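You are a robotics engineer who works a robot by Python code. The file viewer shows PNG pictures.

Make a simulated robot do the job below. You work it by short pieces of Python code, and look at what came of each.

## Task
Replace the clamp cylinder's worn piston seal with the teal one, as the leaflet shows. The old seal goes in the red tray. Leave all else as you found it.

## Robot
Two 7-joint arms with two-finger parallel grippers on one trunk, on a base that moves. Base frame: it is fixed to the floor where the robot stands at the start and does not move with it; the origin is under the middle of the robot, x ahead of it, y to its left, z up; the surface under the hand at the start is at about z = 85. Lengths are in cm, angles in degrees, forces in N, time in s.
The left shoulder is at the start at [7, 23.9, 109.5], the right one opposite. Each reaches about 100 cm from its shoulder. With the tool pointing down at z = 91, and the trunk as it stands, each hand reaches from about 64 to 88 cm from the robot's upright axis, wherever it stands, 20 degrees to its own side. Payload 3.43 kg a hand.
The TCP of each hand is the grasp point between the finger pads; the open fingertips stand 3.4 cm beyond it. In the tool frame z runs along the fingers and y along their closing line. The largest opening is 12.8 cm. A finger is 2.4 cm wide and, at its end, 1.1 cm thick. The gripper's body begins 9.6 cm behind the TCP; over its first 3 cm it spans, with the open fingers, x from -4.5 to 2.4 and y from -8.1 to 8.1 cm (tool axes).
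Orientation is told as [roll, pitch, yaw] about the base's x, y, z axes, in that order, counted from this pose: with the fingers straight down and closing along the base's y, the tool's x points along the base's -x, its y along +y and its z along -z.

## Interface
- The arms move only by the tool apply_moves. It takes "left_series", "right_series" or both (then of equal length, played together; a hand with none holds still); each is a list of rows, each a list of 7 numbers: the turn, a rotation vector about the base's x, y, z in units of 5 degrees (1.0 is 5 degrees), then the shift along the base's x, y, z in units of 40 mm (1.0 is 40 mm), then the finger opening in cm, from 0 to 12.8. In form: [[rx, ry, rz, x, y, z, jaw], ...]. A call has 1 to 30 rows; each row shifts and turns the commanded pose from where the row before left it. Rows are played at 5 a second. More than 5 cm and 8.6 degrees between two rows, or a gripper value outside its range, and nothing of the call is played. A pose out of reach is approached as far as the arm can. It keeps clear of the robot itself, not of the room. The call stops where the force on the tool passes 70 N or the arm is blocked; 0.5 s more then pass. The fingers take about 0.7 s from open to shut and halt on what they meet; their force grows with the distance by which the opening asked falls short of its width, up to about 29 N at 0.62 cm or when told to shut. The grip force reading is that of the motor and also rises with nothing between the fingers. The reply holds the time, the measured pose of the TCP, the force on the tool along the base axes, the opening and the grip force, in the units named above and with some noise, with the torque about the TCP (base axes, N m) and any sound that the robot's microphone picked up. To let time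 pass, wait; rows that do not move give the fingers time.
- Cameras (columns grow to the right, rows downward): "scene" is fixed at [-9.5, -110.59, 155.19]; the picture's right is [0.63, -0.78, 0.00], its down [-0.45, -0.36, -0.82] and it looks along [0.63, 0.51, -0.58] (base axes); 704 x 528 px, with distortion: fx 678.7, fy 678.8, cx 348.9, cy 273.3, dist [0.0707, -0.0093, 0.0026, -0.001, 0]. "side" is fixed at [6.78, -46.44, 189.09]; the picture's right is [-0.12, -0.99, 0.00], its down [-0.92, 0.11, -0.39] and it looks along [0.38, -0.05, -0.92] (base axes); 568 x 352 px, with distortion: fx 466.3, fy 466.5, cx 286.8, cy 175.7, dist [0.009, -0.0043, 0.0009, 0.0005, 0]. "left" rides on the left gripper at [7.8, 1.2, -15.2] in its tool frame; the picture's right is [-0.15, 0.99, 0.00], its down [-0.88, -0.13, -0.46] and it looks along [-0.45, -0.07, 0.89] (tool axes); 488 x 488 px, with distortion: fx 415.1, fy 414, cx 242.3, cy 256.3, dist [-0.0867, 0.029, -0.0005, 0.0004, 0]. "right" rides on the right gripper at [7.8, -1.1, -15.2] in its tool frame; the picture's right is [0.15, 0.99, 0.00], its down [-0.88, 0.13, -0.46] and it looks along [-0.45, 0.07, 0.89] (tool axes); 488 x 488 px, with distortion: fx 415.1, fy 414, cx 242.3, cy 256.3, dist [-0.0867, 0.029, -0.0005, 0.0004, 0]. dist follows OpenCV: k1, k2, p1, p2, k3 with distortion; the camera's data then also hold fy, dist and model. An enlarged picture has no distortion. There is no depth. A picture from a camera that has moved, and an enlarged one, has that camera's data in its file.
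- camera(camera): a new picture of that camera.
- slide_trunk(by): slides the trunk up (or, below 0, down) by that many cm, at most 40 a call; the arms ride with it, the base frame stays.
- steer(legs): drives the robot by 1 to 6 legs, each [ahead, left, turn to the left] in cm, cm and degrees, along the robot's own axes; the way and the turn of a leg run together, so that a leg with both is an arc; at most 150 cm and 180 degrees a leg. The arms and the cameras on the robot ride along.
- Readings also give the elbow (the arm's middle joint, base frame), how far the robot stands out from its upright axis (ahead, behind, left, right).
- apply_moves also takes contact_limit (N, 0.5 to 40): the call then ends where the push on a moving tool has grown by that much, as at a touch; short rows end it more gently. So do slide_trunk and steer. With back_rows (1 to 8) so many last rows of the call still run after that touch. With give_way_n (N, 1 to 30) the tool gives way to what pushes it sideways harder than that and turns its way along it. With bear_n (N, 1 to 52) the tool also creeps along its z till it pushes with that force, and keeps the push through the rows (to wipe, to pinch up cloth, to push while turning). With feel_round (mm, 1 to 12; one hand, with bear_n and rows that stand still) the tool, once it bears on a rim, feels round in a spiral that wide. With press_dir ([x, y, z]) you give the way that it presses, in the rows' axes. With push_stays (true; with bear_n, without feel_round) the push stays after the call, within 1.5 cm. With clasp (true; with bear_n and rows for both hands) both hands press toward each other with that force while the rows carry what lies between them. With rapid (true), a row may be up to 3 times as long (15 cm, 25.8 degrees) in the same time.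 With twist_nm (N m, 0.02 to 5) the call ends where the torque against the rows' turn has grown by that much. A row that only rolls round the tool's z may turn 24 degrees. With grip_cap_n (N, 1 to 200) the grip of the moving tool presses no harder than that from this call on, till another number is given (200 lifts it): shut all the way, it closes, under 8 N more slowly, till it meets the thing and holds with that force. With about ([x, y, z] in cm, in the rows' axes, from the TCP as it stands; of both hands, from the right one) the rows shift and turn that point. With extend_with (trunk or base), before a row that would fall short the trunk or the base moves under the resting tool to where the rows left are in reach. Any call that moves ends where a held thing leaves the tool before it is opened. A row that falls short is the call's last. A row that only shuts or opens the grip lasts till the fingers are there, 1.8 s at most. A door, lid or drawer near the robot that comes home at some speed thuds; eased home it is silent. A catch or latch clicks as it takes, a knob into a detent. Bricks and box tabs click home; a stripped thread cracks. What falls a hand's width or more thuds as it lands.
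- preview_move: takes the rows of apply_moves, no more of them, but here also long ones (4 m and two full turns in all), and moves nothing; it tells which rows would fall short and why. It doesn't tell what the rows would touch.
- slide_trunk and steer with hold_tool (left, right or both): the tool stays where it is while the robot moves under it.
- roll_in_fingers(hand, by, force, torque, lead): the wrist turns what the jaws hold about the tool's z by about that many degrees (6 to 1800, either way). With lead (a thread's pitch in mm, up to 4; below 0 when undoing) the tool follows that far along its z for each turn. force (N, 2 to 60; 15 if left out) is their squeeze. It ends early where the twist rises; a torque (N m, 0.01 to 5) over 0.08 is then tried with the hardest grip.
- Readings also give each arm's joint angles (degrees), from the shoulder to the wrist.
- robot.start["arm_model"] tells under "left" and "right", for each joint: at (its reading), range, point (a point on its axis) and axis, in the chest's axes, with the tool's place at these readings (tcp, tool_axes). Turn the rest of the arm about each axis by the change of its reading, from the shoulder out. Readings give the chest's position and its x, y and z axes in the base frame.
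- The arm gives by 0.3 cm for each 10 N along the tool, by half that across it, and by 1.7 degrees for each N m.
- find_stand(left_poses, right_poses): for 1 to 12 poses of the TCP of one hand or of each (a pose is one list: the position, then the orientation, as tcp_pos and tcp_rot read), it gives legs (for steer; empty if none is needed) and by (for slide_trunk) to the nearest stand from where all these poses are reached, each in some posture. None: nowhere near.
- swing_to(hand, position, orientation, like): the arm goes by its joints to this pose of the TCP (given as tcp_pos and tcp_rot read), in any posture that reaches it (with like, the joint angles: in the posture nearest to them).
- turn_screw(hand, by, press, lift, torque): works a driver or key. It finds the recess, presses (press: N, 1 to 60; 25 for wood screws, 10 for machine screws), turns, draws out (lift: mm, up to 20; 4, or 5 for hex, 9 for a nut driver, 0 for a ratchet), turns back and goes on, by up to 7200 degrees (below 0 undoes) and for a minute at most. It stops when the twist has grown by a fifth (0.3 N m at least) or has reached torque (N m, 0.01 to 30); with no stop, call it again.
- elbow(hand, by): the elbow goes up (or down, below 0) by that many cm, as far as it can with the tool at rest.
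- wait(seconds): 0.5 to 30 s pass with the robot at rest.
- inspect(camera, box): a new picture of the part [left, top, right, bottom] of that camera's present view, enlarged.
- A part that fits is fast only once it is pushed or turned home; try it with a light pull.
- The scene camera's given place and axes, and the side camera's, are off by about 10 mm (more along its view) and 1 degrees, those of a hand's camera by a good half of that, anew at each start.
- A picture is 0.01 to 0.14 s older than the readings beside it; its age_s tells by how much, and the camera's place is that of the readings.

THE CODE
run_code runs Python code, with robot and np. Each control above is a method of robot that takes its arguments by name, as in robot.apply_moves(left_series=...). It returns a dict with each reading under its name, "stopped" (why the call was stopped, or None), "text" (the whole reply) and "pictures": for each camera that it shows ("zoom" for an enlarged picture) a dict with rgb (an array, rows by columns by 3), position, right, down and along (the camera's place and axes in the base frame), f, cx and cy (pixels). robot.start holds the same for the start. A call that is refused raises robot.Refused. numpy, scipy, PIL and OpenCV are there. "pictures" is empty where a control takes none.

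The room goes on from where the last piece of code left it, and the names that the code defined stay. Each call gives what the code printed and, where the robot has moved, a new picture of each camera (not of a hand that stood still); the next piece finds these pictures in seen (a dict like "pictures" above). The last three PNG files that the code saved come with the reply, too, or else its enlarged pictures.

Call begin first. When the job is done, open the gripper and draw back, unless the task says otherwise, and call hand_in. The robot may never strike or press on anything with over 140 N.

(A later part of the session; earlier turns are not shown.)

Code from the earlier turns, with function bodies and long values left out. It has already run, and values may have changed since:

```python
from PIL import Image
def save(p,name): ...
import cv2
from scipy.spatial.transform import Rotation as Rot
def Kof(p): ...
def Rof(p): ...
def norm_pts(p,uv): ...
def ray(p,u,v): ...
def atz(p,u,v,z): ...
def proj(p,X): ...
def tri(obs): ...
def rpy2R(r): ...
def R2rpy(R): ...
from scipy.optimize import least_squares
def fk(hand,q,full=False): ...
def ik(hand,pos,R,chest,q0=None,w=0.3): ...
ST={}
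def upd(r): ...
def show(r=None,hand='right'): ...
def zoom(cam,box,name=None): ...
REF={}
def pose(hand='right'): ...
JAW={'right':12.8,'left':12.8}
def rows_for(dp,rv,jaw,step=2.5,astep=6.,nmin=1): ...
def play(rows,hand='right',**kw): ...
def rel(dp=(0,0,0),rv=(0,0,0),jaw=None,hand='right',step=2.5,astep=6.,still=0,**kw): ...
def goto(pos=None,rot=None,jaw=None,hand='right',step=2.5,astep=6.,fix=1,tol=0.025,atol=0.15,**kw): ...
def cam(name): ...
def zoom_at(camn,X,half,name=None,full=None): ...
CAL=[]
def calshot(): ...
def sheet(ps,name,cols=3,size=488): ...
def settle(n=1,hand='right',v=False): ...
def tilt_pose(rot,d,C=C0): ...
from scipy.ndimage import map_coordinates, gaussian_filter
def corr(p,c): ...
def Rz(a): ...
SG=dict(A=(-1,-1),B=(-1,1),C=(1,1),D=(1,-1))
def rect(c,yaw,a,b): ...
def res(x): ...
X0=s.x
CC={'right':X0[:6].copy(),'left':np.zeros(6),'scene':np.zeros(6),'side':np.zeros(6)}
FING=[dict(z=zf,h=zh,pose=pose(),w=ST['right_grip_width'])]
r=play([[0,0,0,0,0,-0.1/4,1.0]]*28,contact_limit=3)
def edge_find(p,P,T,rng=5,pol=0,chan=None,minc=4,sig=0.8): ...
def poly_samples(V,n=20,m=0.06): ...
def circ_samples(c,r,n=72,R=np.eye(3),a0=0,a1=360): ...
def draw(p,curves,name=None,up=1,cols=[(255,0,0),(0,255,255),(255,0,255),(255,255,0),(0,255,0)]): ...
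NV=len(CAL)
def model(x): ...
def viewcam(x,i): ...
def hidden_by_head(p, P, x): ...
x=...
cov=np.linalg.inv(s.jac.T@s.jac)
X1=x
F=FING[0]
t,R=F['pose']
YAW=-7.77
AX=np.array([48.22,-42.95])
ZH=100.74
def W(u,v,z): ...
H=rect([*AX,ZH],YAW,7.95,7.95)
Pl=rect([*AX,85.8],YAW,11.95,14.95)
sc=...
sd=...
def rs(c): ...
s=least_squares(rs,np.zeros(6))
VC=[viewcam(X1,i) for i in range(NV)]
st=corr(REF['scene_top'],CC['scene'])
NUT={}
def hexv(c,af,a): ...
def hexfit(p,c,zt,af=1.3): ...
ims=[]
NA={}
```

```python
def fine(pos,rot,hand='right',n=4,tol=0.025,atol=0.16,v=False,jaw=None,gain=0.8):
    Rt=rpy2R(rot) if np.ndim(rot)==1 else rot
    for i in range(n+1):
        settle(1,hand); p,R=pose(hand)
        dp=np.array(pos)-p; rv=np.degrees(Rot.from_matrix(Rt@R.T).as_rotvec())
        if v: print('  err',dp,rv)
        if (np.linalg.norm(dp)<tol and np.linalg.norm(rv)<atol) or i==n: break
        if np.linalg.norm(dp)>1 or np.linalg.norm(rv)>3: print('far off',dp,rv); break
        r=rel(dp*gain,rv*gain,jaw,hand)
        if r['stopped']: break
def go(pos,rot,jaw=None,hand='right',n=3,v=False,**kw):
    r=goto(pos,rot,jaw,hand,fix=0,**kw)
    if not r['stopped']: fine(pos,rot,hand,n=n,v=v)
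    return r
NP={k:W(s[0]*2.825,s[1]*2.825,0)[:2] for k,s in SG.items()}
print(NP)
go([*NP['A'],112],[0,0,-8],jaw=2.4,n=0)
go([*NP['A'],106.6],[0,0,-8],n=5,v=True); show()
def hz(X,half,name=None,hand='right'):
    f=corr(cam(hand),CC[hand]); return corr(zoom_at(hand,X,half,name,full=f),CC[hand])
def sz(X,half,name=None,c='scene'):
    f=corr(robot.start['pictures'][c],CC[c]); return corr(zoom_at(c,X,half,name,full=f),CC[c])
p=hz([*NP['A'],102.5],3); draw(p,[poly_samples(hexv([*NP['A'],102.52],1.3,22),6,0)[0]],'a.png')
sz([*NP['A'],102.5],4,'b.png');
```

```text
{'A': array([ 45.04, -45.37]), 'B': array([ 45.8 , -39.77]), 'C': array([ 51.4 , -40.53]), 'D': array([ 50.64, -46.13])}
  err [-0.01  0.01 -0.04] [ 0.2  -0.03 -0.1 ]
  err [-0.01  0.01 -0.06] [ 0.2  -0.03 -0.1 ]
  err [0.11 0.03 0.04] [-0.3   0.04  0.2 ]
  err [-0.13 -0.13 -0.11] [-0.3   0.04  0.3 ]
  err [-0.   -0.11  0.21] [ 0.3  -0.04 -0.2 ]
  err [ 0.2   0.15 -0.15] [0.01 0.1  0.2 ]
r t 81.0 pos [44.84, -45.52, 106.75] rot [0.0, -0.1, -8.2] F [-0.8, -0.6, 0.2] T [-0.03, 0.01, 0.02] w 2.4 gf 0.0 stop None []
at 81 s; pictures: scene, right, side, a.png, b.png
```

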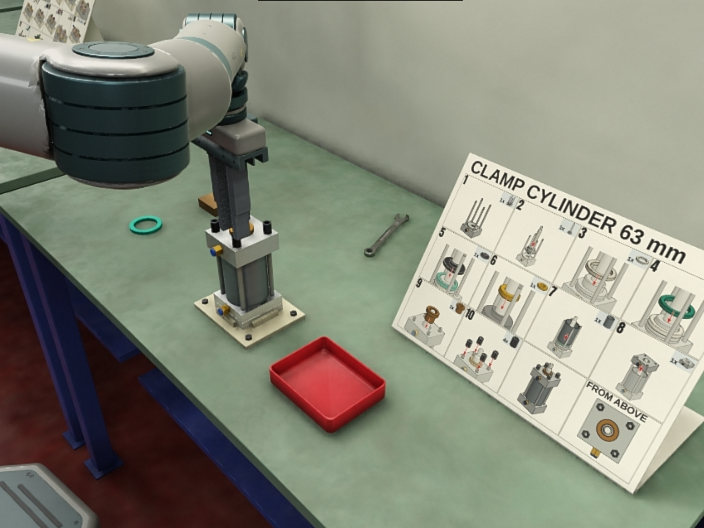

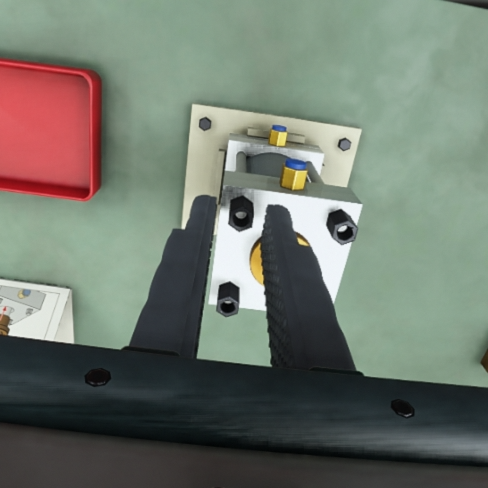

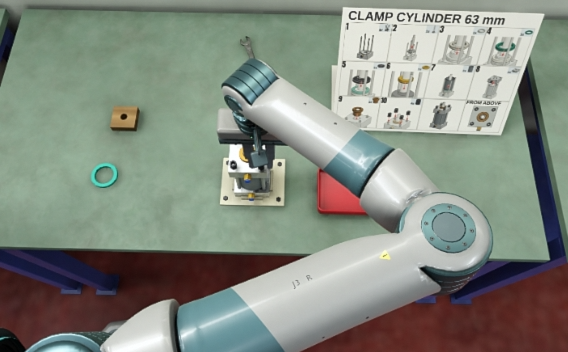

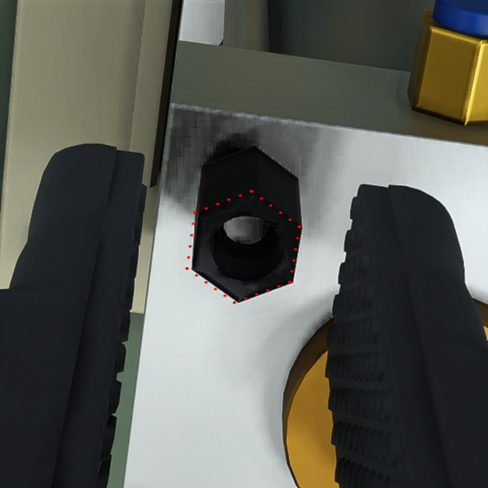

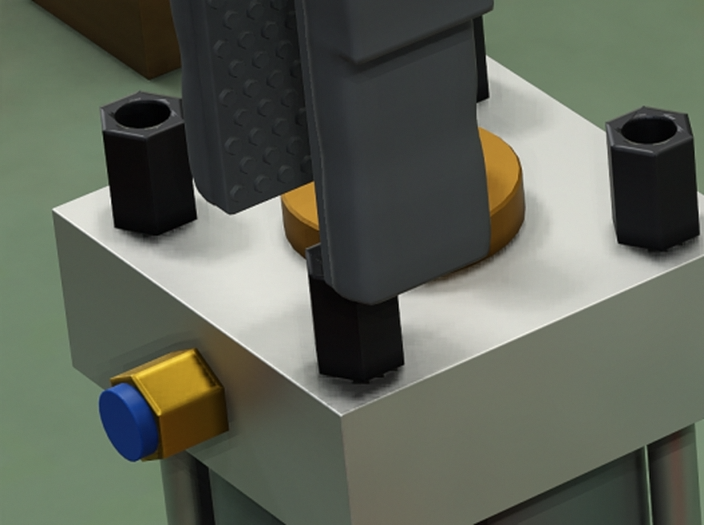

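```python
go([*NP['A'],108],[0,0,-8],jaw=4.0,n=0)
def camfix(p,Pm,Tm,rngs=(10,4,2),pivot=None,prior=(0.3,0.15),minc=4):
    "refine camera pose (already mount-corrected) on known 3D edges; returns corrected picture, shift, rot"
    if pivot is None: pivot=Pm.mean(0)
    def mk(d):
        Rd=Rot.from_rotvec(np.radians(d[3:])).as_matrix(); q=dict(p); q['position']=pivot+Rd@(p['position']-pivot)+d[:3]
        for k in('right','down','along'): q[k]=Rd@p[k]
        return q
    d=np.zeros(6)
    for rg in rngs:
        uv,n,ok=edge_find(mk(d),Pm,Tm,rng=rg,minc=minc)
        def f(d):
            e=((proj(mk(d),Pm[ok])-uv[ok])*n[ok]).sum(1)/(0.35*rg)
            return np.r_[np.sign(e)*np.sqrt(np.log1p(e**2)),d[:3]/prior[0],d[3:]/prior[1]]
        d=least_squares(f,d).x
    return mk(d),d
HP,HT=poly_samples(list(rect([*AX,ZH],YAW,7.9,7.9).values()),25)
PP,PT=poly_samples(list(rect([*AX,85.79],YAW,11.89,14.88).values()),25)
def vispos():
    p=hz([*AX,ZH],6.5); t,R=pose()
    o=p['position']; hid=hidden_by_head(p,PP,X1)
    q,d=camfix(p,np.r_[HP,PP[~hid]],np.r_[HT,PT[~hid]],pivot=t)
    return t+d[:3],d,q
cmd=np.zeros(3)
t0=pose()[0]
for dp in [(0,0,0),(0,0,0),(.05,0,0),(.05,0,0),(.05,0,0),(.05,0,0),(-.05,0,0),(-.05,0,0),(-.05,0,0),(-.05,0,0),(0,.05,0),(0,.05,0),(0,.05,0),(0,-.05,0),(0,-.05,0),(0,-.05,0),(0,0,.05),(0,0,.05),(0,0,-.05),(0,0,-.05)]:
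    rel(dp); a=pose()[0]; settle(1); cmd+=dp; v,d,q=vispos()
    print(cmd,'read0',a-t0,'read',pose()[0]-t0,'vis',v-t0,ST['right_tcp_rot'],d[3:])
draw(q,[HP,PP],'a.png');
```

```text
[0. 0. 0.] read0 [-0.01  0.    0.  ] read [-0.01  0.    0.  ] vis [-0.01  0.06 -0.02] [-0.1, 0.0, -8.1] [ 0.09 -0.11 -0.01]
[0. 0. 0.] read0 [-0.01  0.    0.  ] read [-0.01  0.    0.  ] vis [-0.01  0.06 -0.02] [-0.1, 0.0, -8.1] [ 0.08 -0.12 -0.04]
[0.05 0.   0.  ] read0 [0. 0. 0.] read [ 0.04  0.   -0.02] vis [ 0.04  0.06 -0.05] [-0.1, 0.0, -8.1] [ 0.08 -0.11 -0.02]
[0.1 0.  0. ] read0 [ 0.05 -0.01 -0.02] read [0.19 0.04 0.03] vis [ 0.2  -0.    0.06] [-0.1, 0.0, -8.1] [ 0.06 -0.09 -0.04]
[0.15 0.   0.  ] read0 [0.2  0.04 0.03] read [ 0.2   0.08 -0.01] vis [0.21 0.15 0.07] [-0.1, 0.0, -8.1] [ 0.08 -0.08  0.01]
[0.2 0.  0. ] read0 [ 0.24  0.06 -0.09] read [ 0.27  0.06 -0.09] vis [ 0.36  0.14 -0.13] [-0.1, 0.0, -8.1] [ 0.08 -0.11  0.06]
[0.15 0.   0.  ] read0 [ 0.27  0.06 -0.09] read [ 0.27  0.07 -0.08] vis [ 0.36  0.15 -0.12] [-0.1, 0.0, -8.1] [ 0.08 -0.11  0.07]
[0.1 0.  0. ] read0 [ 0.2   0.08 -0.09] read [ 0.16 -0.08 -0.06] vis [ 0.3  -0.03 -0.04] [-0.1, 0.0, -8.1] [ 0.06 -0.1   0.02]
[0.05 0.   0.  ] read0 [ 0.16 -0.09 -0.06] read [ 0.16 -0.09 -0.06] vis [ 0.3  -0.05 -0.04] [-0.1, 0.0, -8.1] [ 0.06 -0.11  0.01]
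[0. 0. 0.] read0 [ 0.15  0.06 -0.01] read [ 0.13  0.06 -0.02] vis [0.07 0.11 0.07] [-0.1, 0.0, -8.1] [ 0.08 -0.13 -0.09]
[0.   0.05 0.  ] read0 [ 0.12  0.06 -0.02] read [ 0.13  0.06 -0.02] vis [0.07 0.11 0.07] [-0.1, 0.0, -8.1] [ 0.08 -0.12 -0.08]
[0.  0.1 0. ] read0 [ 0.12  0.07 -0.02] read [ 0.07  0.08 -0.15] vis [ 0.14  0.04 -0.13] [-0.1, 0.0, -8.1] [-0.03 -0.05 -0.04]
[0.   0.15 0.  ] read0 [ 0.07  0.09 -0.15] read [ 0.07  0.09 -0.15] vis [ 0.13  0.05 -0.13] [-0.1, 0.0, -8.1] [-0.03 -0.05 -0.04]
[0.  0.1 0. ] read0 [ 0.07  0.09 -0.15] read [ 0.07  0.08 -0.14] vis [ 0.13  0.04 -0.11] [-0.1, 0.0, -8.1] [-0.03 -0.05 -0.04]
[0.   0.05 0.  ] read0 [ 0.07  0.08 -0.15] read [ 0.07  0.08 -0.15] vis [ 0.13  0.04 -0.12] [-0.1, 0.0, -8.1] [-0.03 -0.05 -0.03]
[0. 0. 0.] read0 [ 0.07  0.08 -0.15] read [ 0.08 -0.03 -0.27] vis [ 0.1   0.07 -0.3 ] [-0.1, 0.0, -8.1] [ 0.03 -0.13 -0.05]
[0.   0.   0.05] read0 [ 0.07 -0.04 -0.27] read [ 0.2   0.05 -0.03] vis [0.25 0.16 0.08] [-0.1, 0.0, -8.1] [-0.02 -0.09  0.  ]
[0.  0.  0.1] read0 [ 0.05 -0.05  0.03] read [ 0.05 -0.07  0.05] vis [ 0.06 -0.02  0.15] [-0.1, 0.0, -8.1] [ 0.02 -0.11 -0.01]
[0.   0.   0.05] read0 [ 0.04 -0.07  0.05] read [0.03 0.   0.03] vis [-0.01  0.11  0.1 ] [-0.1, 0.0, -8.1] [ 0.07 -0.14  0.  ]
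[0. 0. 0.] read0 [ 0.08 -0.1  -0.07] read [ 0.06 -0.12 -0.09] vis [ 0.24 -0.14  0.05] [-0.1, 0.0, -8.1] [-0.02 -0.17 -0.  ]
at 99 s; pictures: scene, right, side, a.png
```

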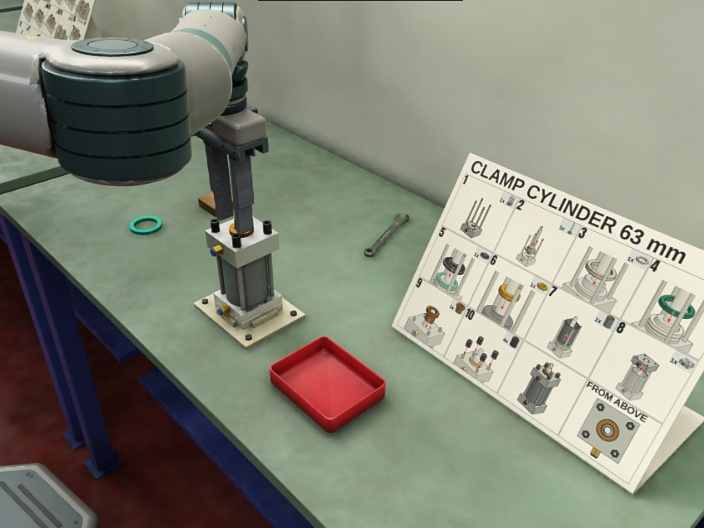

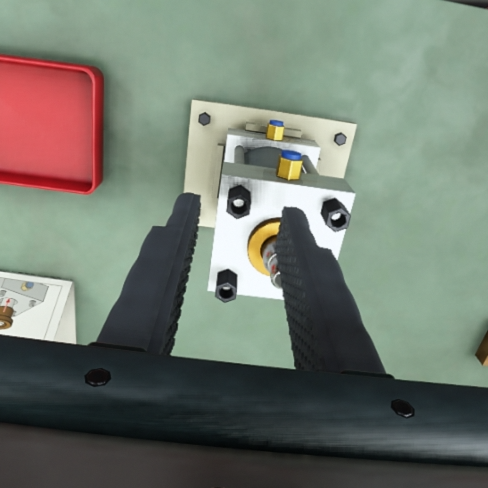

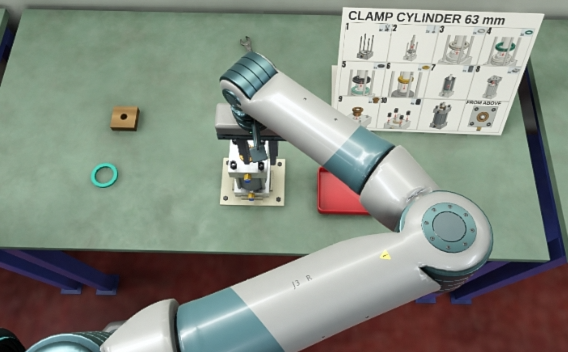

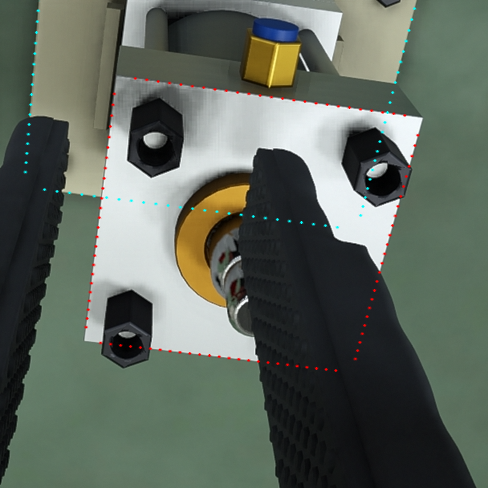

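```python
print(robot.preview_move(right_series=[[0,0,0,0,0,0.1,4.0]])['text'])
CMD={'right':[t0+[0.06,-0.01,-0.04],pose()[1]],'left':list(pose('left'))}
LOG=[]
def play(rows,hand='right',**kw):
    r=None
    for i in range(0,len(rows),30):
        ch=rows[i:i+30]
        r=upd(robot.apply_moves(**{hand+'_series':ch},**kw))
        p,R=CMD[hand]; p0,Rs=p.copy(),R.copy(); ab=kw.get('about')
        path=[(p.copy(),R.copy())]
        a=None if ab is None else R.T@np.array(ab,float)
        for w in ch:
            Rn=Rot.from_rotvec(np.radians(np.array(w[:3])*5)).as_matrix()@R
            p=p+np.array(w[3:6])*4+(0 if a is None else R@a-Rn@a); R=Rn; path.append((p.copy(),R.copy()))
        JAW[hand]=ch[-1][6]
        pm,Rm=pose(hand)
        if r['stopped']:
            best=None
            for j in range(len(path)-1):
                (pa,Ra),(pb,Rb)=path[j],path[j+1]; rv=Rot.from_matrix(Rb@Ra.T).as_rotvec()
                for t in np.linspace(0,1,21):
                    pp=pa+(pb-pa)*t; RR=Rot.from_rotvec(rv*t).as_matrix()@Ra
                    e=np.sum((pp-pm)**2)+(np.degrees(Rot.from_matrix(RR@Rm.T).magnitude())*0.3)**2
                    if best is None or e<best[0]: best=(e,pp,RR)
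            p,R=best[1],best[2]
        if any(k in kw for k in('bear_n','give_way_n','feel_round')): p,R=pm,Rm
        CMD[hand]=[p,R]
        snd=[l for l in r['text'].split('\n') if any(w in l.lower() for w in('sound','click','thud','heard','crack','short'))]
        if snd: print('NOTE:',snd)
        if r['stopped']: print('STOPPED:',r['stopped']); break
    return r
def sync(hand='right',k=0.15):
    p,R=CMD[hand]; pm,Rm=pose(hand); e=pm-p; rv=Rot.from_matrix(Rm@R.T).as_rotvec()
    if np.linalg.norm(e)>0.5 or np.degrees(np.linalg.norm(rv))>1.5: print('resync',e,np.degrees(rv)); k=1
    CMD[hand]=[p+k*e,Rot.from_rotvec(rv*k).as_matrix()@R]; LOG.append((hand,e,np.degrees(rv)))
def go(pos=None,rot=None,jaw=None,hand='right',step=2.5,astep=6.,free=True,still=2,**kw):
    p,R=CMD[hand]
    pos=p.copy() if pos is None else np.array([p[i] if pos[i] is None else pos[i] for i in range(3)],float)
    Rt=R if rot is None else (rpy2R(rot) if np.ndim(rot)==1 else rot)
    r=rel(pos-p,np.degrees(Rot.from_matrix(Rt@R.T).as_rotvec()),jaw,hand,step,astep,still=still,**kw)
    if free and not r['stopped']: sync(hand)
    return r
def err(hand='right'):
    p,R=CMD[hand]; pm,Rm=pose(hand); print('   cmd',p,R2rpy(R),'err',pm-p,np.degrees(Rot.from_matrix(Rm@R.T).as_rotvec()))
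for z in(110,107,109,107,108,106.8):
    go([*NP['A'],z],[0,0,-8],jaw=2.2); err()
r=go([*NP['A'],104.95],[0,0,-8],step=0.4,contact_limit=5); show(); err()
hz([*NP['A'],102.5],3,'a.png');sz([*NP['A'],102.5],4,'b.png');
```

```text
every row is in reach
   cmd [ 45.04 -45.37 110.  ] [ 0.   -0.01 -7.93] err [ 0.03 -0.03 -0.03] [-0.01 -0.08  0.42]
   cmd [ 45.03 -45.37 106.98] [-0.01 -0.02 -7.93] err [-0.06 -0.02 -0.11] [-0.1  -0.07  0.42]
   cmd [ 45.03 -45.35 108.99] [ 0.   -0.01 -7.93] err [-0.02  0.12 -0.04] [-0.01 -0.08  0.42]
   cmd [ 45.05 -45.38 106.99] [ 0.01 -0.   -8.01] err [ 0.06 -0.04 -0.04] [ 0.08 -0.01 -0.08]
   cmd [ 45.03 -45.37 108.  ] [ 0.01 -0.02 -8.01] err [-0.03 -0.    0.01] [ 0.07 -0.1  -0.08]
   cmd [ 45.04 -45.36 106.81] [ 0.01 -0.   -8.01] err [-0.01  0.03  0.03] [ 0.08 -0.01 -0.08]
r t 105.9 pos [45.07, -45.35, 105.05] rot [0.1, -0.1, -8.1] F [0.2, 0.1, -0.3] T [0.03, 0.0, 0.02] w 2.22 gf 0.1 stop None []
   cmd [ 45.04 -45.36 104.96] [ 0.01 -0.02 -8.01] err [0.03 0.01 0.09] [ 0.07 -0.1  -0.08]
at 106 s; pictures: scene, right, side, a.png, b.png
```

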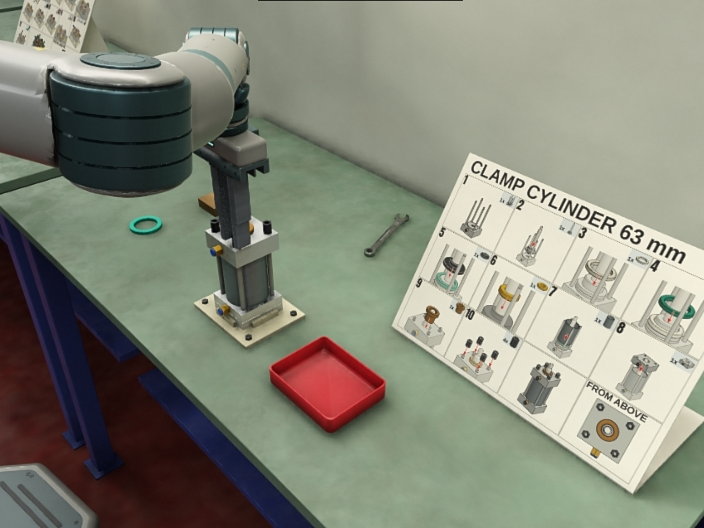

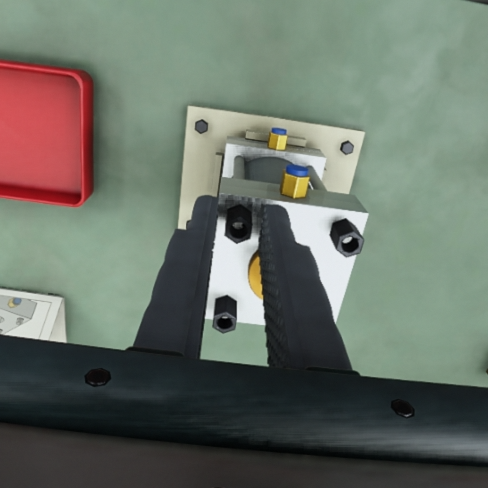

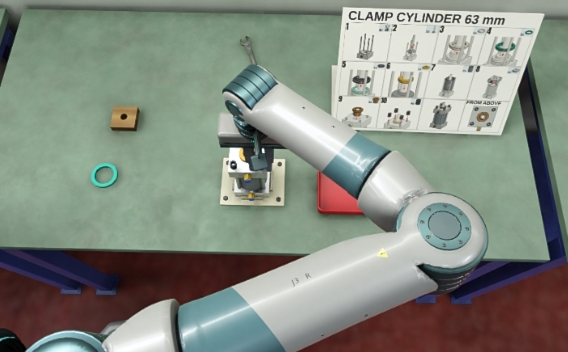

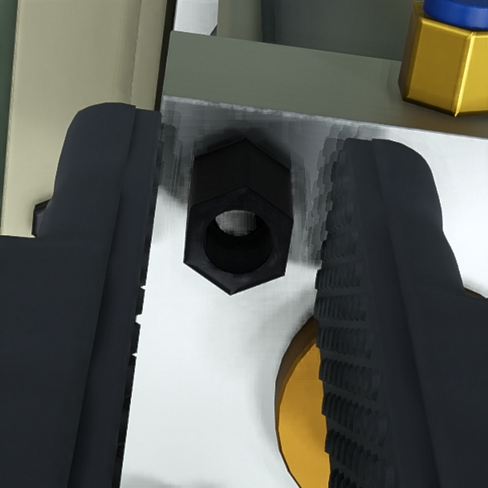

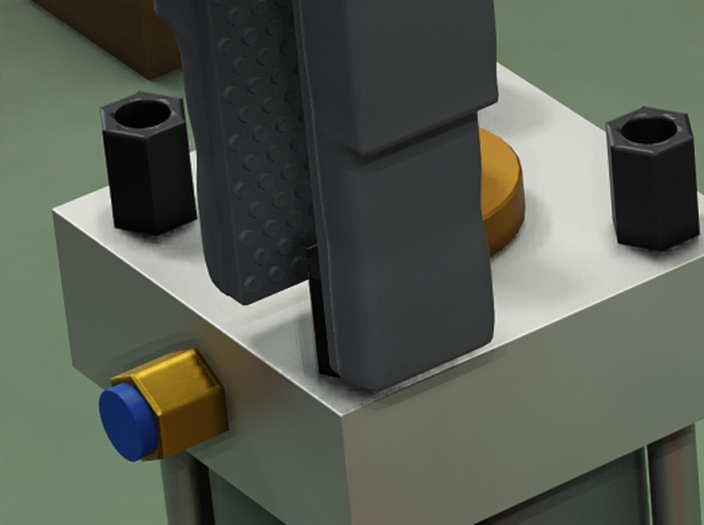

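```python
r=rel(jaw=0,still=4); show()
for i in range(8):
    r=rel(rv=[0,0,2.5],still=3); show()
    if abs(r['right_torque'][2])>0.6: break
hz([*NP['A'],102.5],3,'a.png');sz([*NP['A'],102.5],4,'b.png');
```

```text
r t 107.3 pos [45.05, -45.36, 105.05] rot [0.1, 0.0, -8.1] F [-0.2, -1.4, 0.6] T [-0.07, 0.0, -0.02] w 1.25 gf 28.8 stop None []
r t 108.2 pos [45.06, -45.37, 105.06] rot [0.1, 0.0, -5.7] F [-1.7, -0.1, 0.0] T [-0.03, 0.04, -0.03] w 1.25 gf 29.3 stop None []
r t 109.1 pos [45.06, -45.37, 105.06] rot [0.1, 0.2, -3.3] F [1.6, -1.4, 0.5] T [-0.05, 0.01, -0.06] w 1.25 gf 28.9 stop None []
r t 110.0 pos [45.06, -45.37, 105.06] rot [0.1, 0.2, -0.8] F [-1.0, -0.1, 0.1] T [-0.04, -0.04, -0.06] w 1.25 gf 29.0 stop None []
r t 110.9 pos [45.07, -45.37, 105.06] rot [0.1, 0.2, 1.9] F [1.0, -2.7, 1.2] T [-0.03, 0.0, -0.04] w 1.25 gf 29.2 stop None []
r t 111.8 pos [45.07, -45.37, 105.06] rot [-0.1, 0.3, 4.3] F [-1.3, -0.5, 0.1] T [-0.03, -0.02, -0.04] w 1.25 gf 28.6 stop None []
r t 112.7 pos [45.06, -45.38, 105.06] rot [0.1, 0.1, 6.8] F [0.8, -1.7, 0.6] T [-0.05, -0.05, -0.09] w 1.25 gf 29.3 stop None []
r t 113.6 pos [45.06, -45.38, 105.06] rot [0.2, 0.1, 9.4] F [2.0, -1.7, 1.0] T [-0.05, -0.02, 0.0] w 1.25 gf 28.3 stop None []
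r t 114.5 pos [45.06, -45.38, 105.06] rot [0.1, 0.1, 11.8] F [0.4, -2.6, 0.9] T [-0.03, -0.03, -0.08] w 1.25 gf 28.9 stop None []
at 115 s; pictures: scene, right, side, a.png, b.png
```

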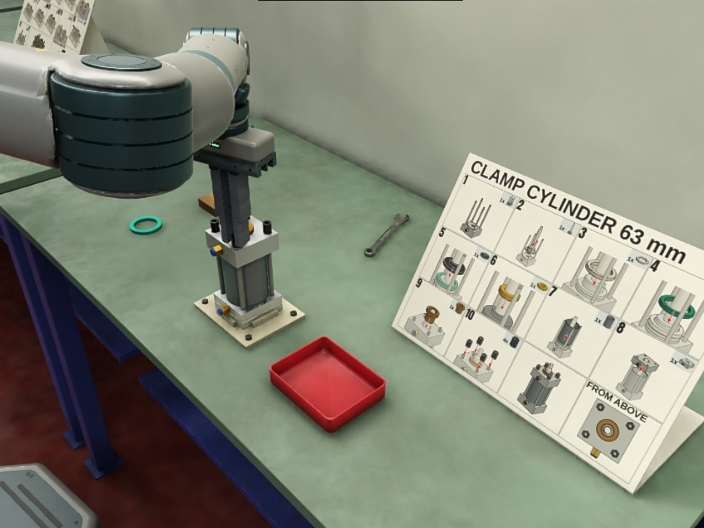

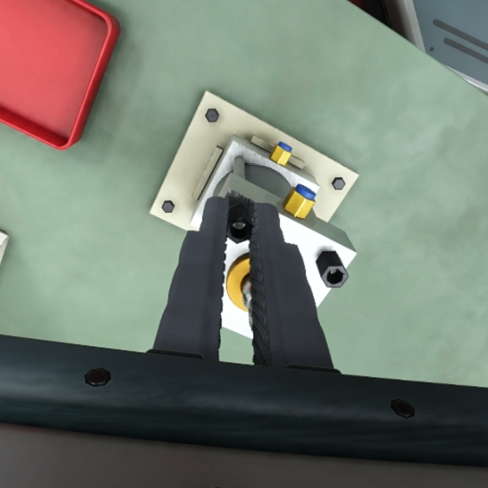

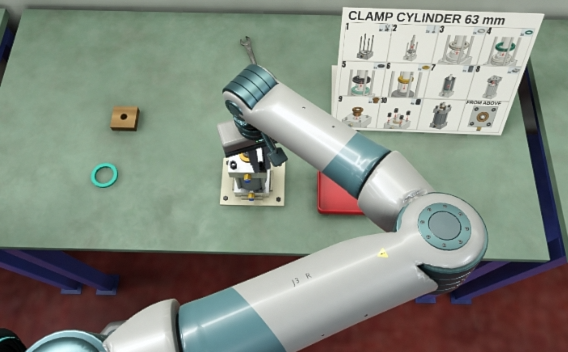

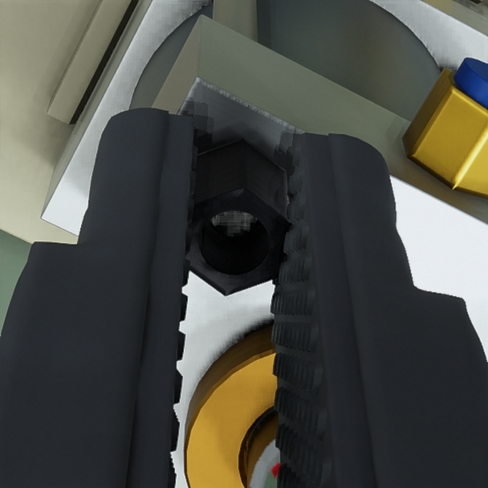

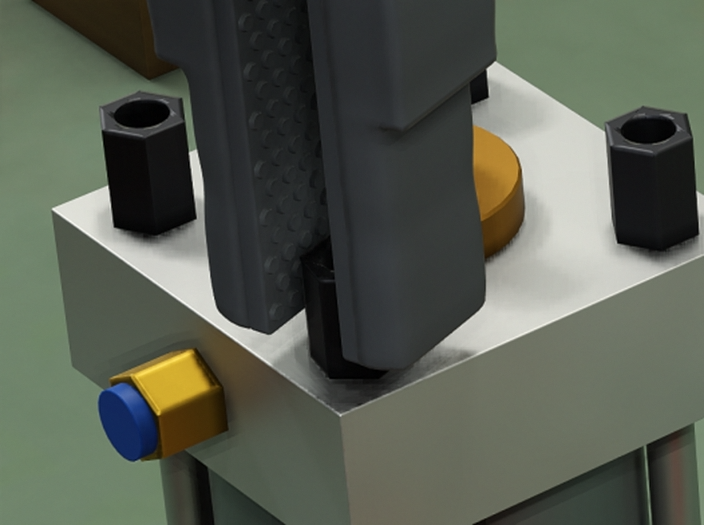

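```python
def roll(deg,dz=0,per=15.,**kw):
    n=int(np.ceil(abs(deg)/per-1e-9)); j=JAW['right']
    return play([[0,0,deg/n/5,0,0,dz/n/4,j]]*n+[[0,0,0,0,0,0,j]]*3,**kw)
def yaw_now(): return R2rpy(CMD['right'][1])[2]
def pulltest(d=0.2):
    f0=ST['right_contact_force'][2]; z0=ST['right_tcp_pos'][2]
    rel([0,0,d],still=4); f=ST['right_contact_force'][2]; z=ST['right_tcp_pos'][2]
    print('   pull: F %.1f -> %.1f, z %.2f -> %.2f'%(f0,f,z0,z)); return f
TURN={'A':20.}
roll(100,0.125*100/360); TURN['A']+=100; show(); err()
f=pulltest(); rel([0,0,-0.2],still=2)
ims=[sz([*NP['A'],102.],2.2)]
if f<-2.5:
    rel(jaw=2.1,still=1); roll(-180); show(); rel(jaw=0,still=3); show()
    roll(180,0.0625); TURN['A']+=180; show(); err()
    f=pulltest(); rel([0,0,-0.2],still=2)
    ims.append(sz([*NP['A'],102.],2.2))
sheet(ims,'a.png',2); print(ST['right_joint angles'])
```

```text
r t 116.9 pos [45.14, -45.33, 105.02] rot [0.0, 0.2, 112.0] F [1.5, -0.5, 1.4] T [-0.05, -0.05, -0.01] w 1.25 gf 29.0 stop None []
   cmd [ 45.04 -45.36 105.  ] [  0.01  -0.02 111.99] err [0.1  0.03 0.02] [-0.19 -0.09  0.02]
   pull: F 1.4 -> -5.2, z 105.02 -> 105.02
r t 122.6 pos [45.14, -45.33, 104.89] rot [0.2, 0.3, -68.0] F [-0.1, 0.6, 1.2] T [-0.01, -0.04, -0.04] w 2.09 gf 0.2 stop None []
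r t 123.8 pos [45.17, -45.34, 104.89] rot [0.1, 0.3, -68.0] F [-1.0, -0.3, 1.2] T [-0.04, 0.02, -0.04] w 1.23 gf 29.1 stop None []
r t 126.9 pos [45.01, -45.32, 105.08] rot [0.1, 0.0, 111.8] F [-1.5, 0.4, -2.5] T [-0.04, -0.02, -0.02] w 1.23 gf 28.9 stop None []
   cmd [ 45.04 -45.36 105.06] [  0.01  -0.02 111.99] err [-0.03  0.04  0.02] [-0.05  0.07 -0.18]
   pull: F -2.5 -> -8.2, z 105.08 -> 105.09
[83.2, 79.1, -94.0, 121.4, 83.2, -81.6, -69.0]
at 129 s; pictures: scene, right, side, a.png
```

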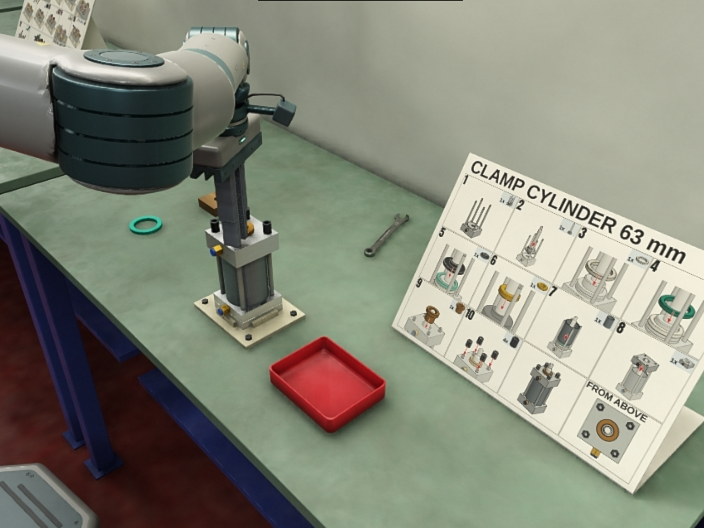

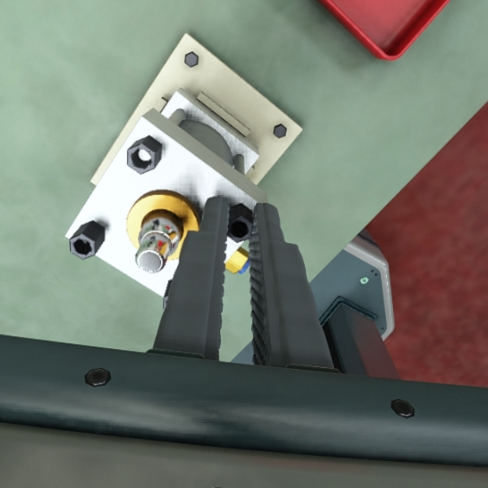

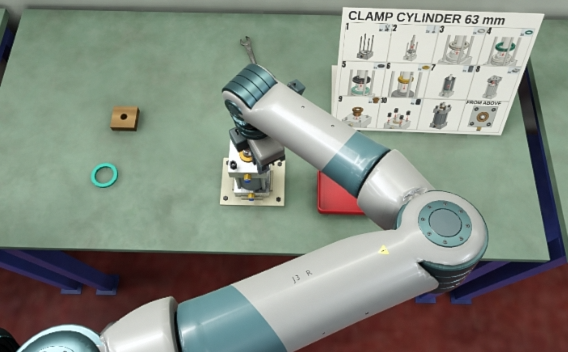

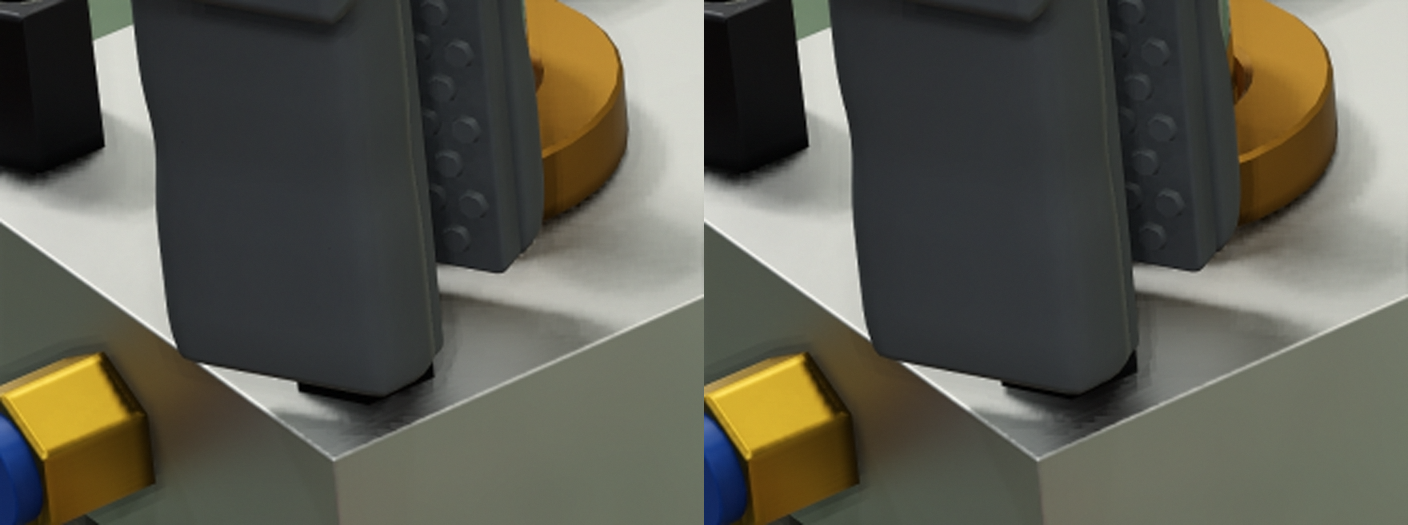

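```python
def unscrew(k,nmax=14,first_closed_at_end=True):
    for i in range(nmax):
        rel(jaw=2.1,still=1); roll(-180); rel(jaw=0,still=3); w0=ST['right_grip_width']
        r=roll(180,0.0625); TURN[k]+=180
        print(TURN[k],'w',w0,ST['right_grip_width'],'F',ST['right_contact_force'],'T',ST['right_torque'],end='')
        if r['stopped'] or abs(ST['right_grip_width']-1.25)>0.1: return False
        f=pulltest()
        if f>-2.2:
            f=pulltest()
            if f>-2.2: print('FREE'); return True
            rel([0,0,-0.2],still=1)
        rel([0,0,-0.2],still=1)
    return False
ok=unscrew('A',6); show(); err()
sz([*NP['A'],102.],2.6,'a.png');
```

```text
480.0 w 1.22 1.22 F [1.7, -1.7, -1.4] T [-0.05, -0.04, 0.0]   pull: F -1.4 -> -8.0, z 105.19 -> 105.19
660.0 w 1.19 1.19 F [-1.3, 0.1, -0.4] T [0.05, -0.03, -0.01]   pull: F -0.4 -> -6.2, z 105.26 -> 105.27
840.0 w 1.22 1.22 F [0.8, -2.3, -0.5] T [-0.05, -0.06, -0.01]   pull: F -0.5 -> -6.0, z 105.42 -> 105.42
1020.0 w 1.21 1.21 F [-0.2, -1.7, 0.9] T [-0.07, -0.02, -0.01]   pull: F 0.9 -> -4.6, z 105.53 -> 105.53
1200.0 w 1.21 1.21 F [1.3, -2.0, -0.2] T [-0.03, -0.05, 0.02]   pull: F -0.2 -> -5.7, z 105.53 -> 105.53
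1380.0 w 1.24 1.24 F [1.2, -2.1, 0.1] T [-0.01, -0.03, -0.03]   pull: F 0.1 -> -6.2, z 105.73 -> 105.74
r t 188.0 pos [45.17, -45.37, 105.74] rot [0.2, 0.2, 112.1] F [1.5, -0.6, -2.2] T [-0.01, -0.02, 0.01] w 1.24 gf 29.2 stop None []
   cmd [ 45.04 -45.36 105.44] [  0.01  -0.02 111.99] err [ 0.13 -0.01  0.3 ] [-0.27  0.09  0.11]
at 188 s; pictures: scene, right, side, a.png
```

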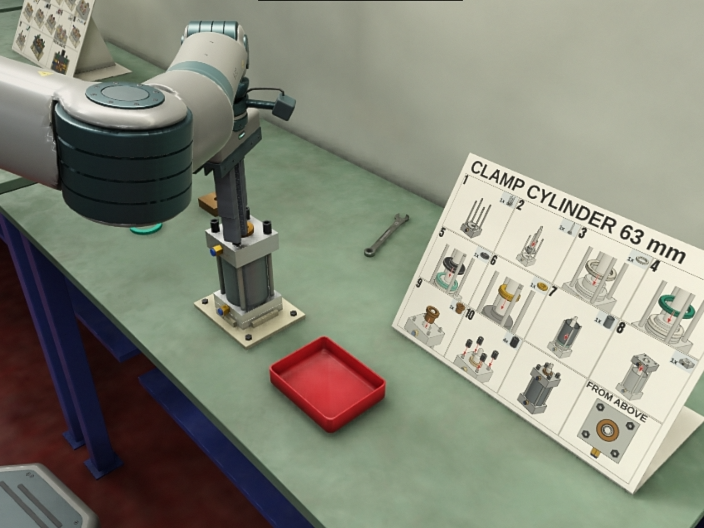

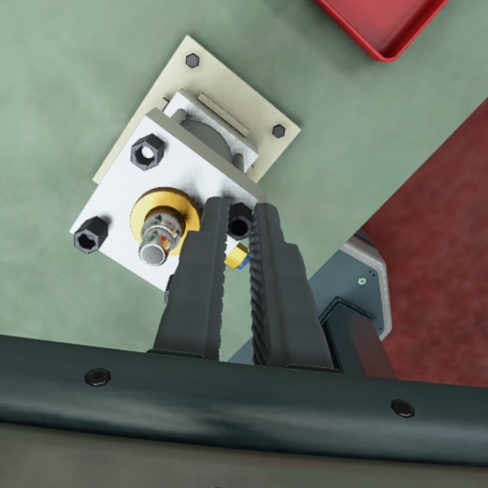

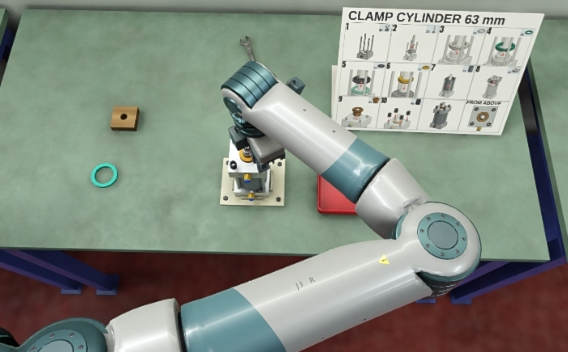

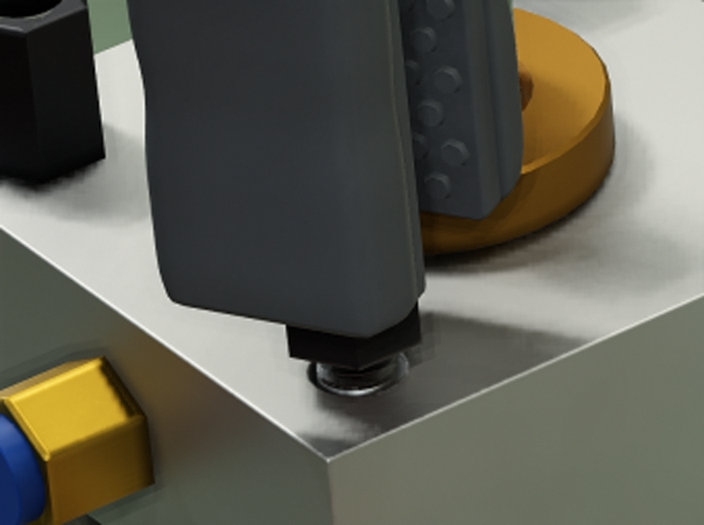

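```python
print(ST['right_elbow'],ST['right_joint angles'],ST['chest position'])
ok=unscrew('A',6); show(); err(); print(ok)
print(ST['right_elbow'],ST['right_joint angles'],ST['chest position'])
sz([*NP['A'],102.],2.6,'a.png');
```

```text
[17.68, -65.31, 131.47] [62.8, 78.6, -69.6, 121.7, 81.9, -87.5, -69.8] [0.43, -0.18, 135.74]
1560.0 w 1.2 1.2 F [-0.8, -0.2, 0.6] T [-0.01, 0.02, 0.01]   pull: F 0.6 -> -0.5, z 105.82 -> 106.06
   pull: F -0.5 -> 0.0, z 106.06 -> 106.26
FREE
r t 198.5 pos [45.06, -45.4, 106.26] rot [0.1, 0.2, 112.1] F [-1.0, 0.1, 0.0] T [-0.02, 0.01, -0.01] w 1.2 gf 29.0 stop None []
   cmd [ 45.04 -45.36 105.9 ] [  0.01  -0.02 111.99] err [ 0.02 -0.04  0.36] [-0.23 -0.    0.11]
True
[17.6, -65.15, 132.09] [62.6, 78.7, -69.0, 121.7, 82.1, -87.6, -69.9] [0.49, -0.09, 136.19]
at 199 s; pictures: scene, right, side, a.png
```

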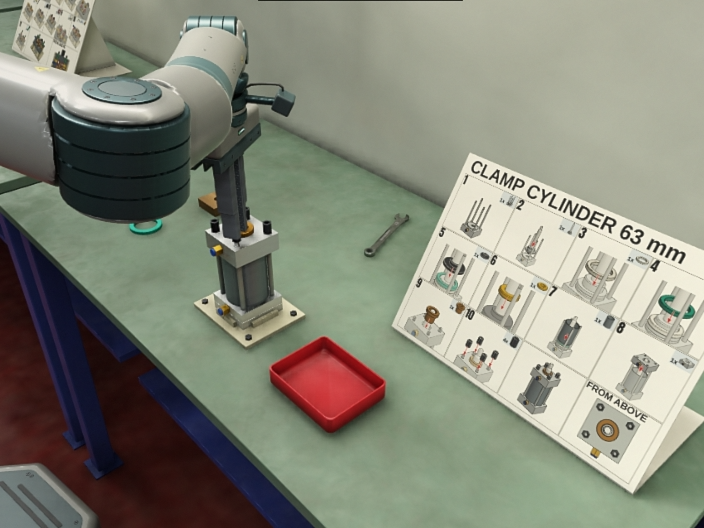

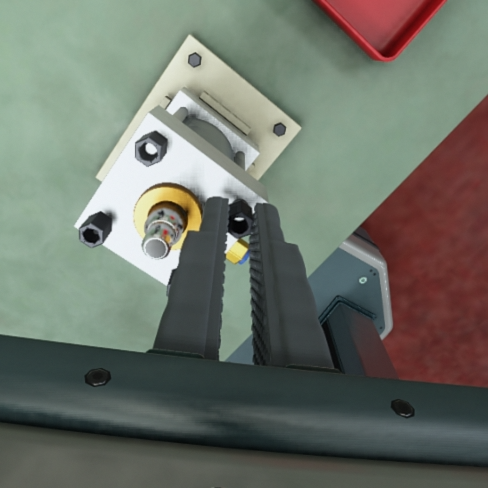

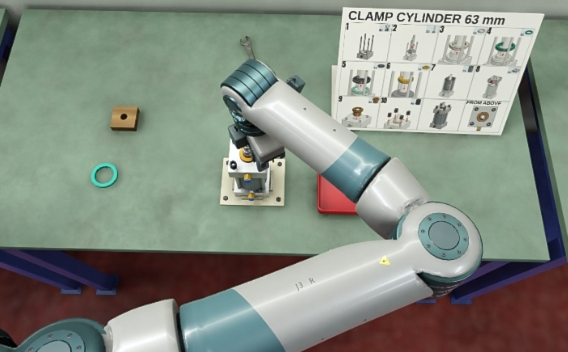

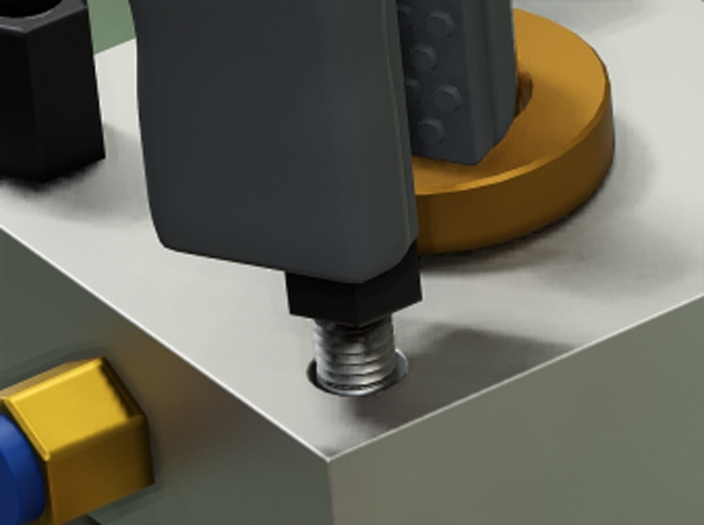

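```python
sync(k=1)
rel([0,0,1.5],step=0.5,still=1); show()
go([None,None,113])
PARK={'A':np.array([66.,-53.]),'B':np.array([66.7,-48.]),'C':np.array([67.4,-43.]),'D':np.array([68.1,-38.])}
go([*PARK['A'],113],[0,0,-8],astep=8); err()
go([*PARK['A'],90.3]); err()
def touch(d,lim=3,step=0.08,hand='right',dirn=(0,0,-1),**kw):
    n=int(np.ceil(d/step)); v=np.array(dirn,float)*d/n/4
    r=play([[0,0,0,*map(float,v),JAW[hand]]]*n,hand,contact_limit=lim,**kw); return r
r=touch(1.2); show(); err()
sz([*PARK['A'],86],2.5,'a.png'); hz([*PARK['A'],86.8],2.5,'b.png');
```

```text
r t 199.6 pos [45.11, -45.33, 107.72] rot [0.1, 0.1, 112.1] F [-0.2, -0.1, -0.5] T [-0.01, -0.01, 0.03] w 1.2 gf 29.3 stop None []
   cmd [ 66.01 -53.03 113.01] [ 0.03 -0.03 -8.  ] err [ 0.08 -0.15  0.07] [ 0.14 -0.19  0.  ]
   cmd [ 66.   -53.    90.32] [ 0.06 -0.06 -8.  ] err [ 0.01 -0.02  0.14] [ 0.12 -0.16  0.  ]
STOPPED: stopped in row 14 (right hand): the force on the tool changed by as much as was asked; the commanded pose now lies on the row's line, as far along as the tool got
r t 210.6 pos [66.21, -53.11, 89.44] rot [0.3, -0.2, -8.0] F [0.5, 0.9, 1.4] T [0.04, 0.02, 0.0] w 1.2 gf 29.0 stop stopped in row 14 (right hand): the force on the tool changed by as much as was asked; the commanded pose now lies on the row's line, as far along as the tool got []
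   cmd [ 66.   -53.    89.44] [ 0.06 -0.06 -8.  ] err [ 0.21 -0.11 -0.  ] [ 0.22 -0.18  0.  ]
at 211 s; pictures: scene, right, side, a.png, b.png
```

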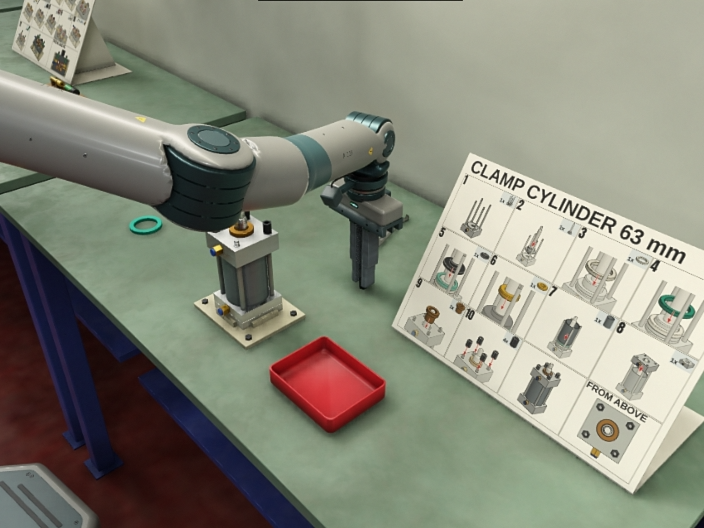

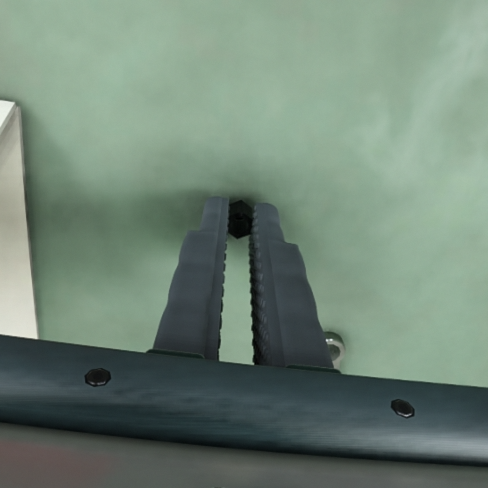

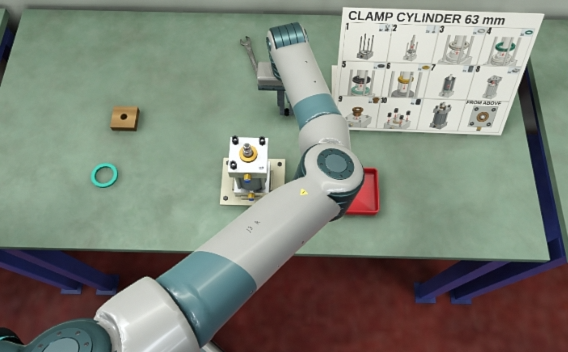

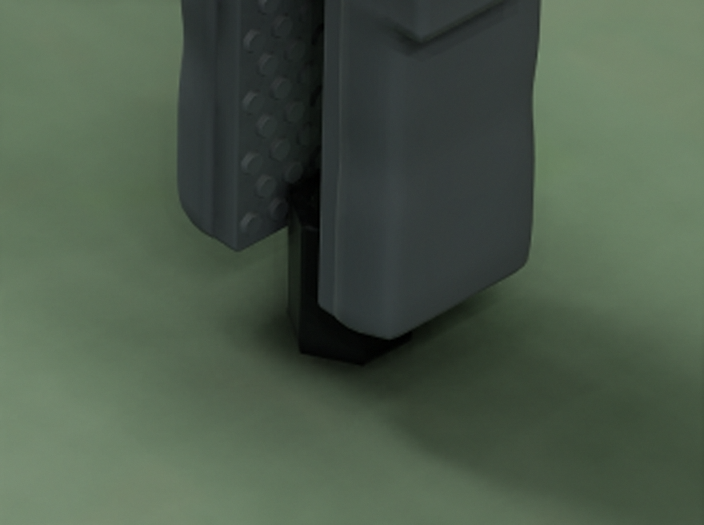

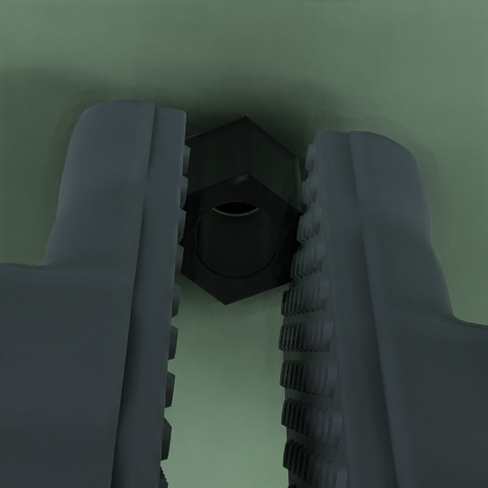

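```python
print(ST['right_elbow'],ST['right_joint angles'],ST['chest position'])
PK={}
PK['A']=np.array(ST['right_tcp_pos'][:2])
rel(jaw=1.6,still=1); rel(jaw=2.4,still=1); rel([0,0,2.5],step=0.8); 
go([None,None,113]); 
print(ST['right_elbow'],ST['right_joint angles'],ST['chest position'])
r=upd(robot.elbow(hand='right',by=8)); print(r['text']); err()
sz([*PARK['A'],86],2.5,'a.png'); sz([*NP['A'],101.5],2.5,'b.png');
```

```text
[32.46, -55.53, 120.38] [58.4, 51.3, -66.5, 63.6, 73.7, -79.3, 17.7] [0.49, -0.09, 134.47]
[32.7, -58.01, 129.81] [76.4, 56.4, -62.0, 73.9, 78.0, -103.2, 22.3] [0.47, -0.07, 134.18]
time_s: 217.8
left_tcp_pos: [47.82, 22.2, 132.05]
left_tcp_rot: [0.0, -0.1, 0.0]
left_contact_force: [0.4, 0.7, 0.2]
left_torque: [-0.01, 0.03, 0.0]
left_grip_width: 12.81
left_finger_force: 0.0
left_joint angles: [110.7, 46.8, -80.4, 118.1, -65.5, 104.2, -104.4]
left_elbow: [36.27, 53.0, 146.55]
right_tcp_pos: [66.1, -53.08, 113.07]
right_tcp_rot: [0.3, -0.1, -8.0]
right_contact_force: [0.0, 0.5, -0.5]
right_torque: [0.02, -0.01, -0.03]
right_grip_width: 2.41
right_finger_force: 0.1
right_joint angles: [99.4, 58.1, -102.0, 73.7, 95.9, -87.3, 23.1]
right_elbow: [32.18, -58.52, 138.15]
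trunk travel left (down, up): [-82.5, 11.5]
robot x, y, heading: [0.17, 0.03, -0.0]
stands out: [70.8, 29.9, 60.3, 66.1]
chest position: [0.57, -0.1, 134.46]
chest axes: [[1.0, -0.0001, -0.0039], [0.0001, 1.0, 0.0008], [0.0039, -0.0008, 1.0]]
   cmd [ 66.01 -53.01 113.01] [ 0.09 -0.06 -8.  ] err [ 0.09 -0.07  0.06] [ 0.2  -0.07  0.  ]
at 218 s; pictures: scene, right, side, a.png, b.png
```

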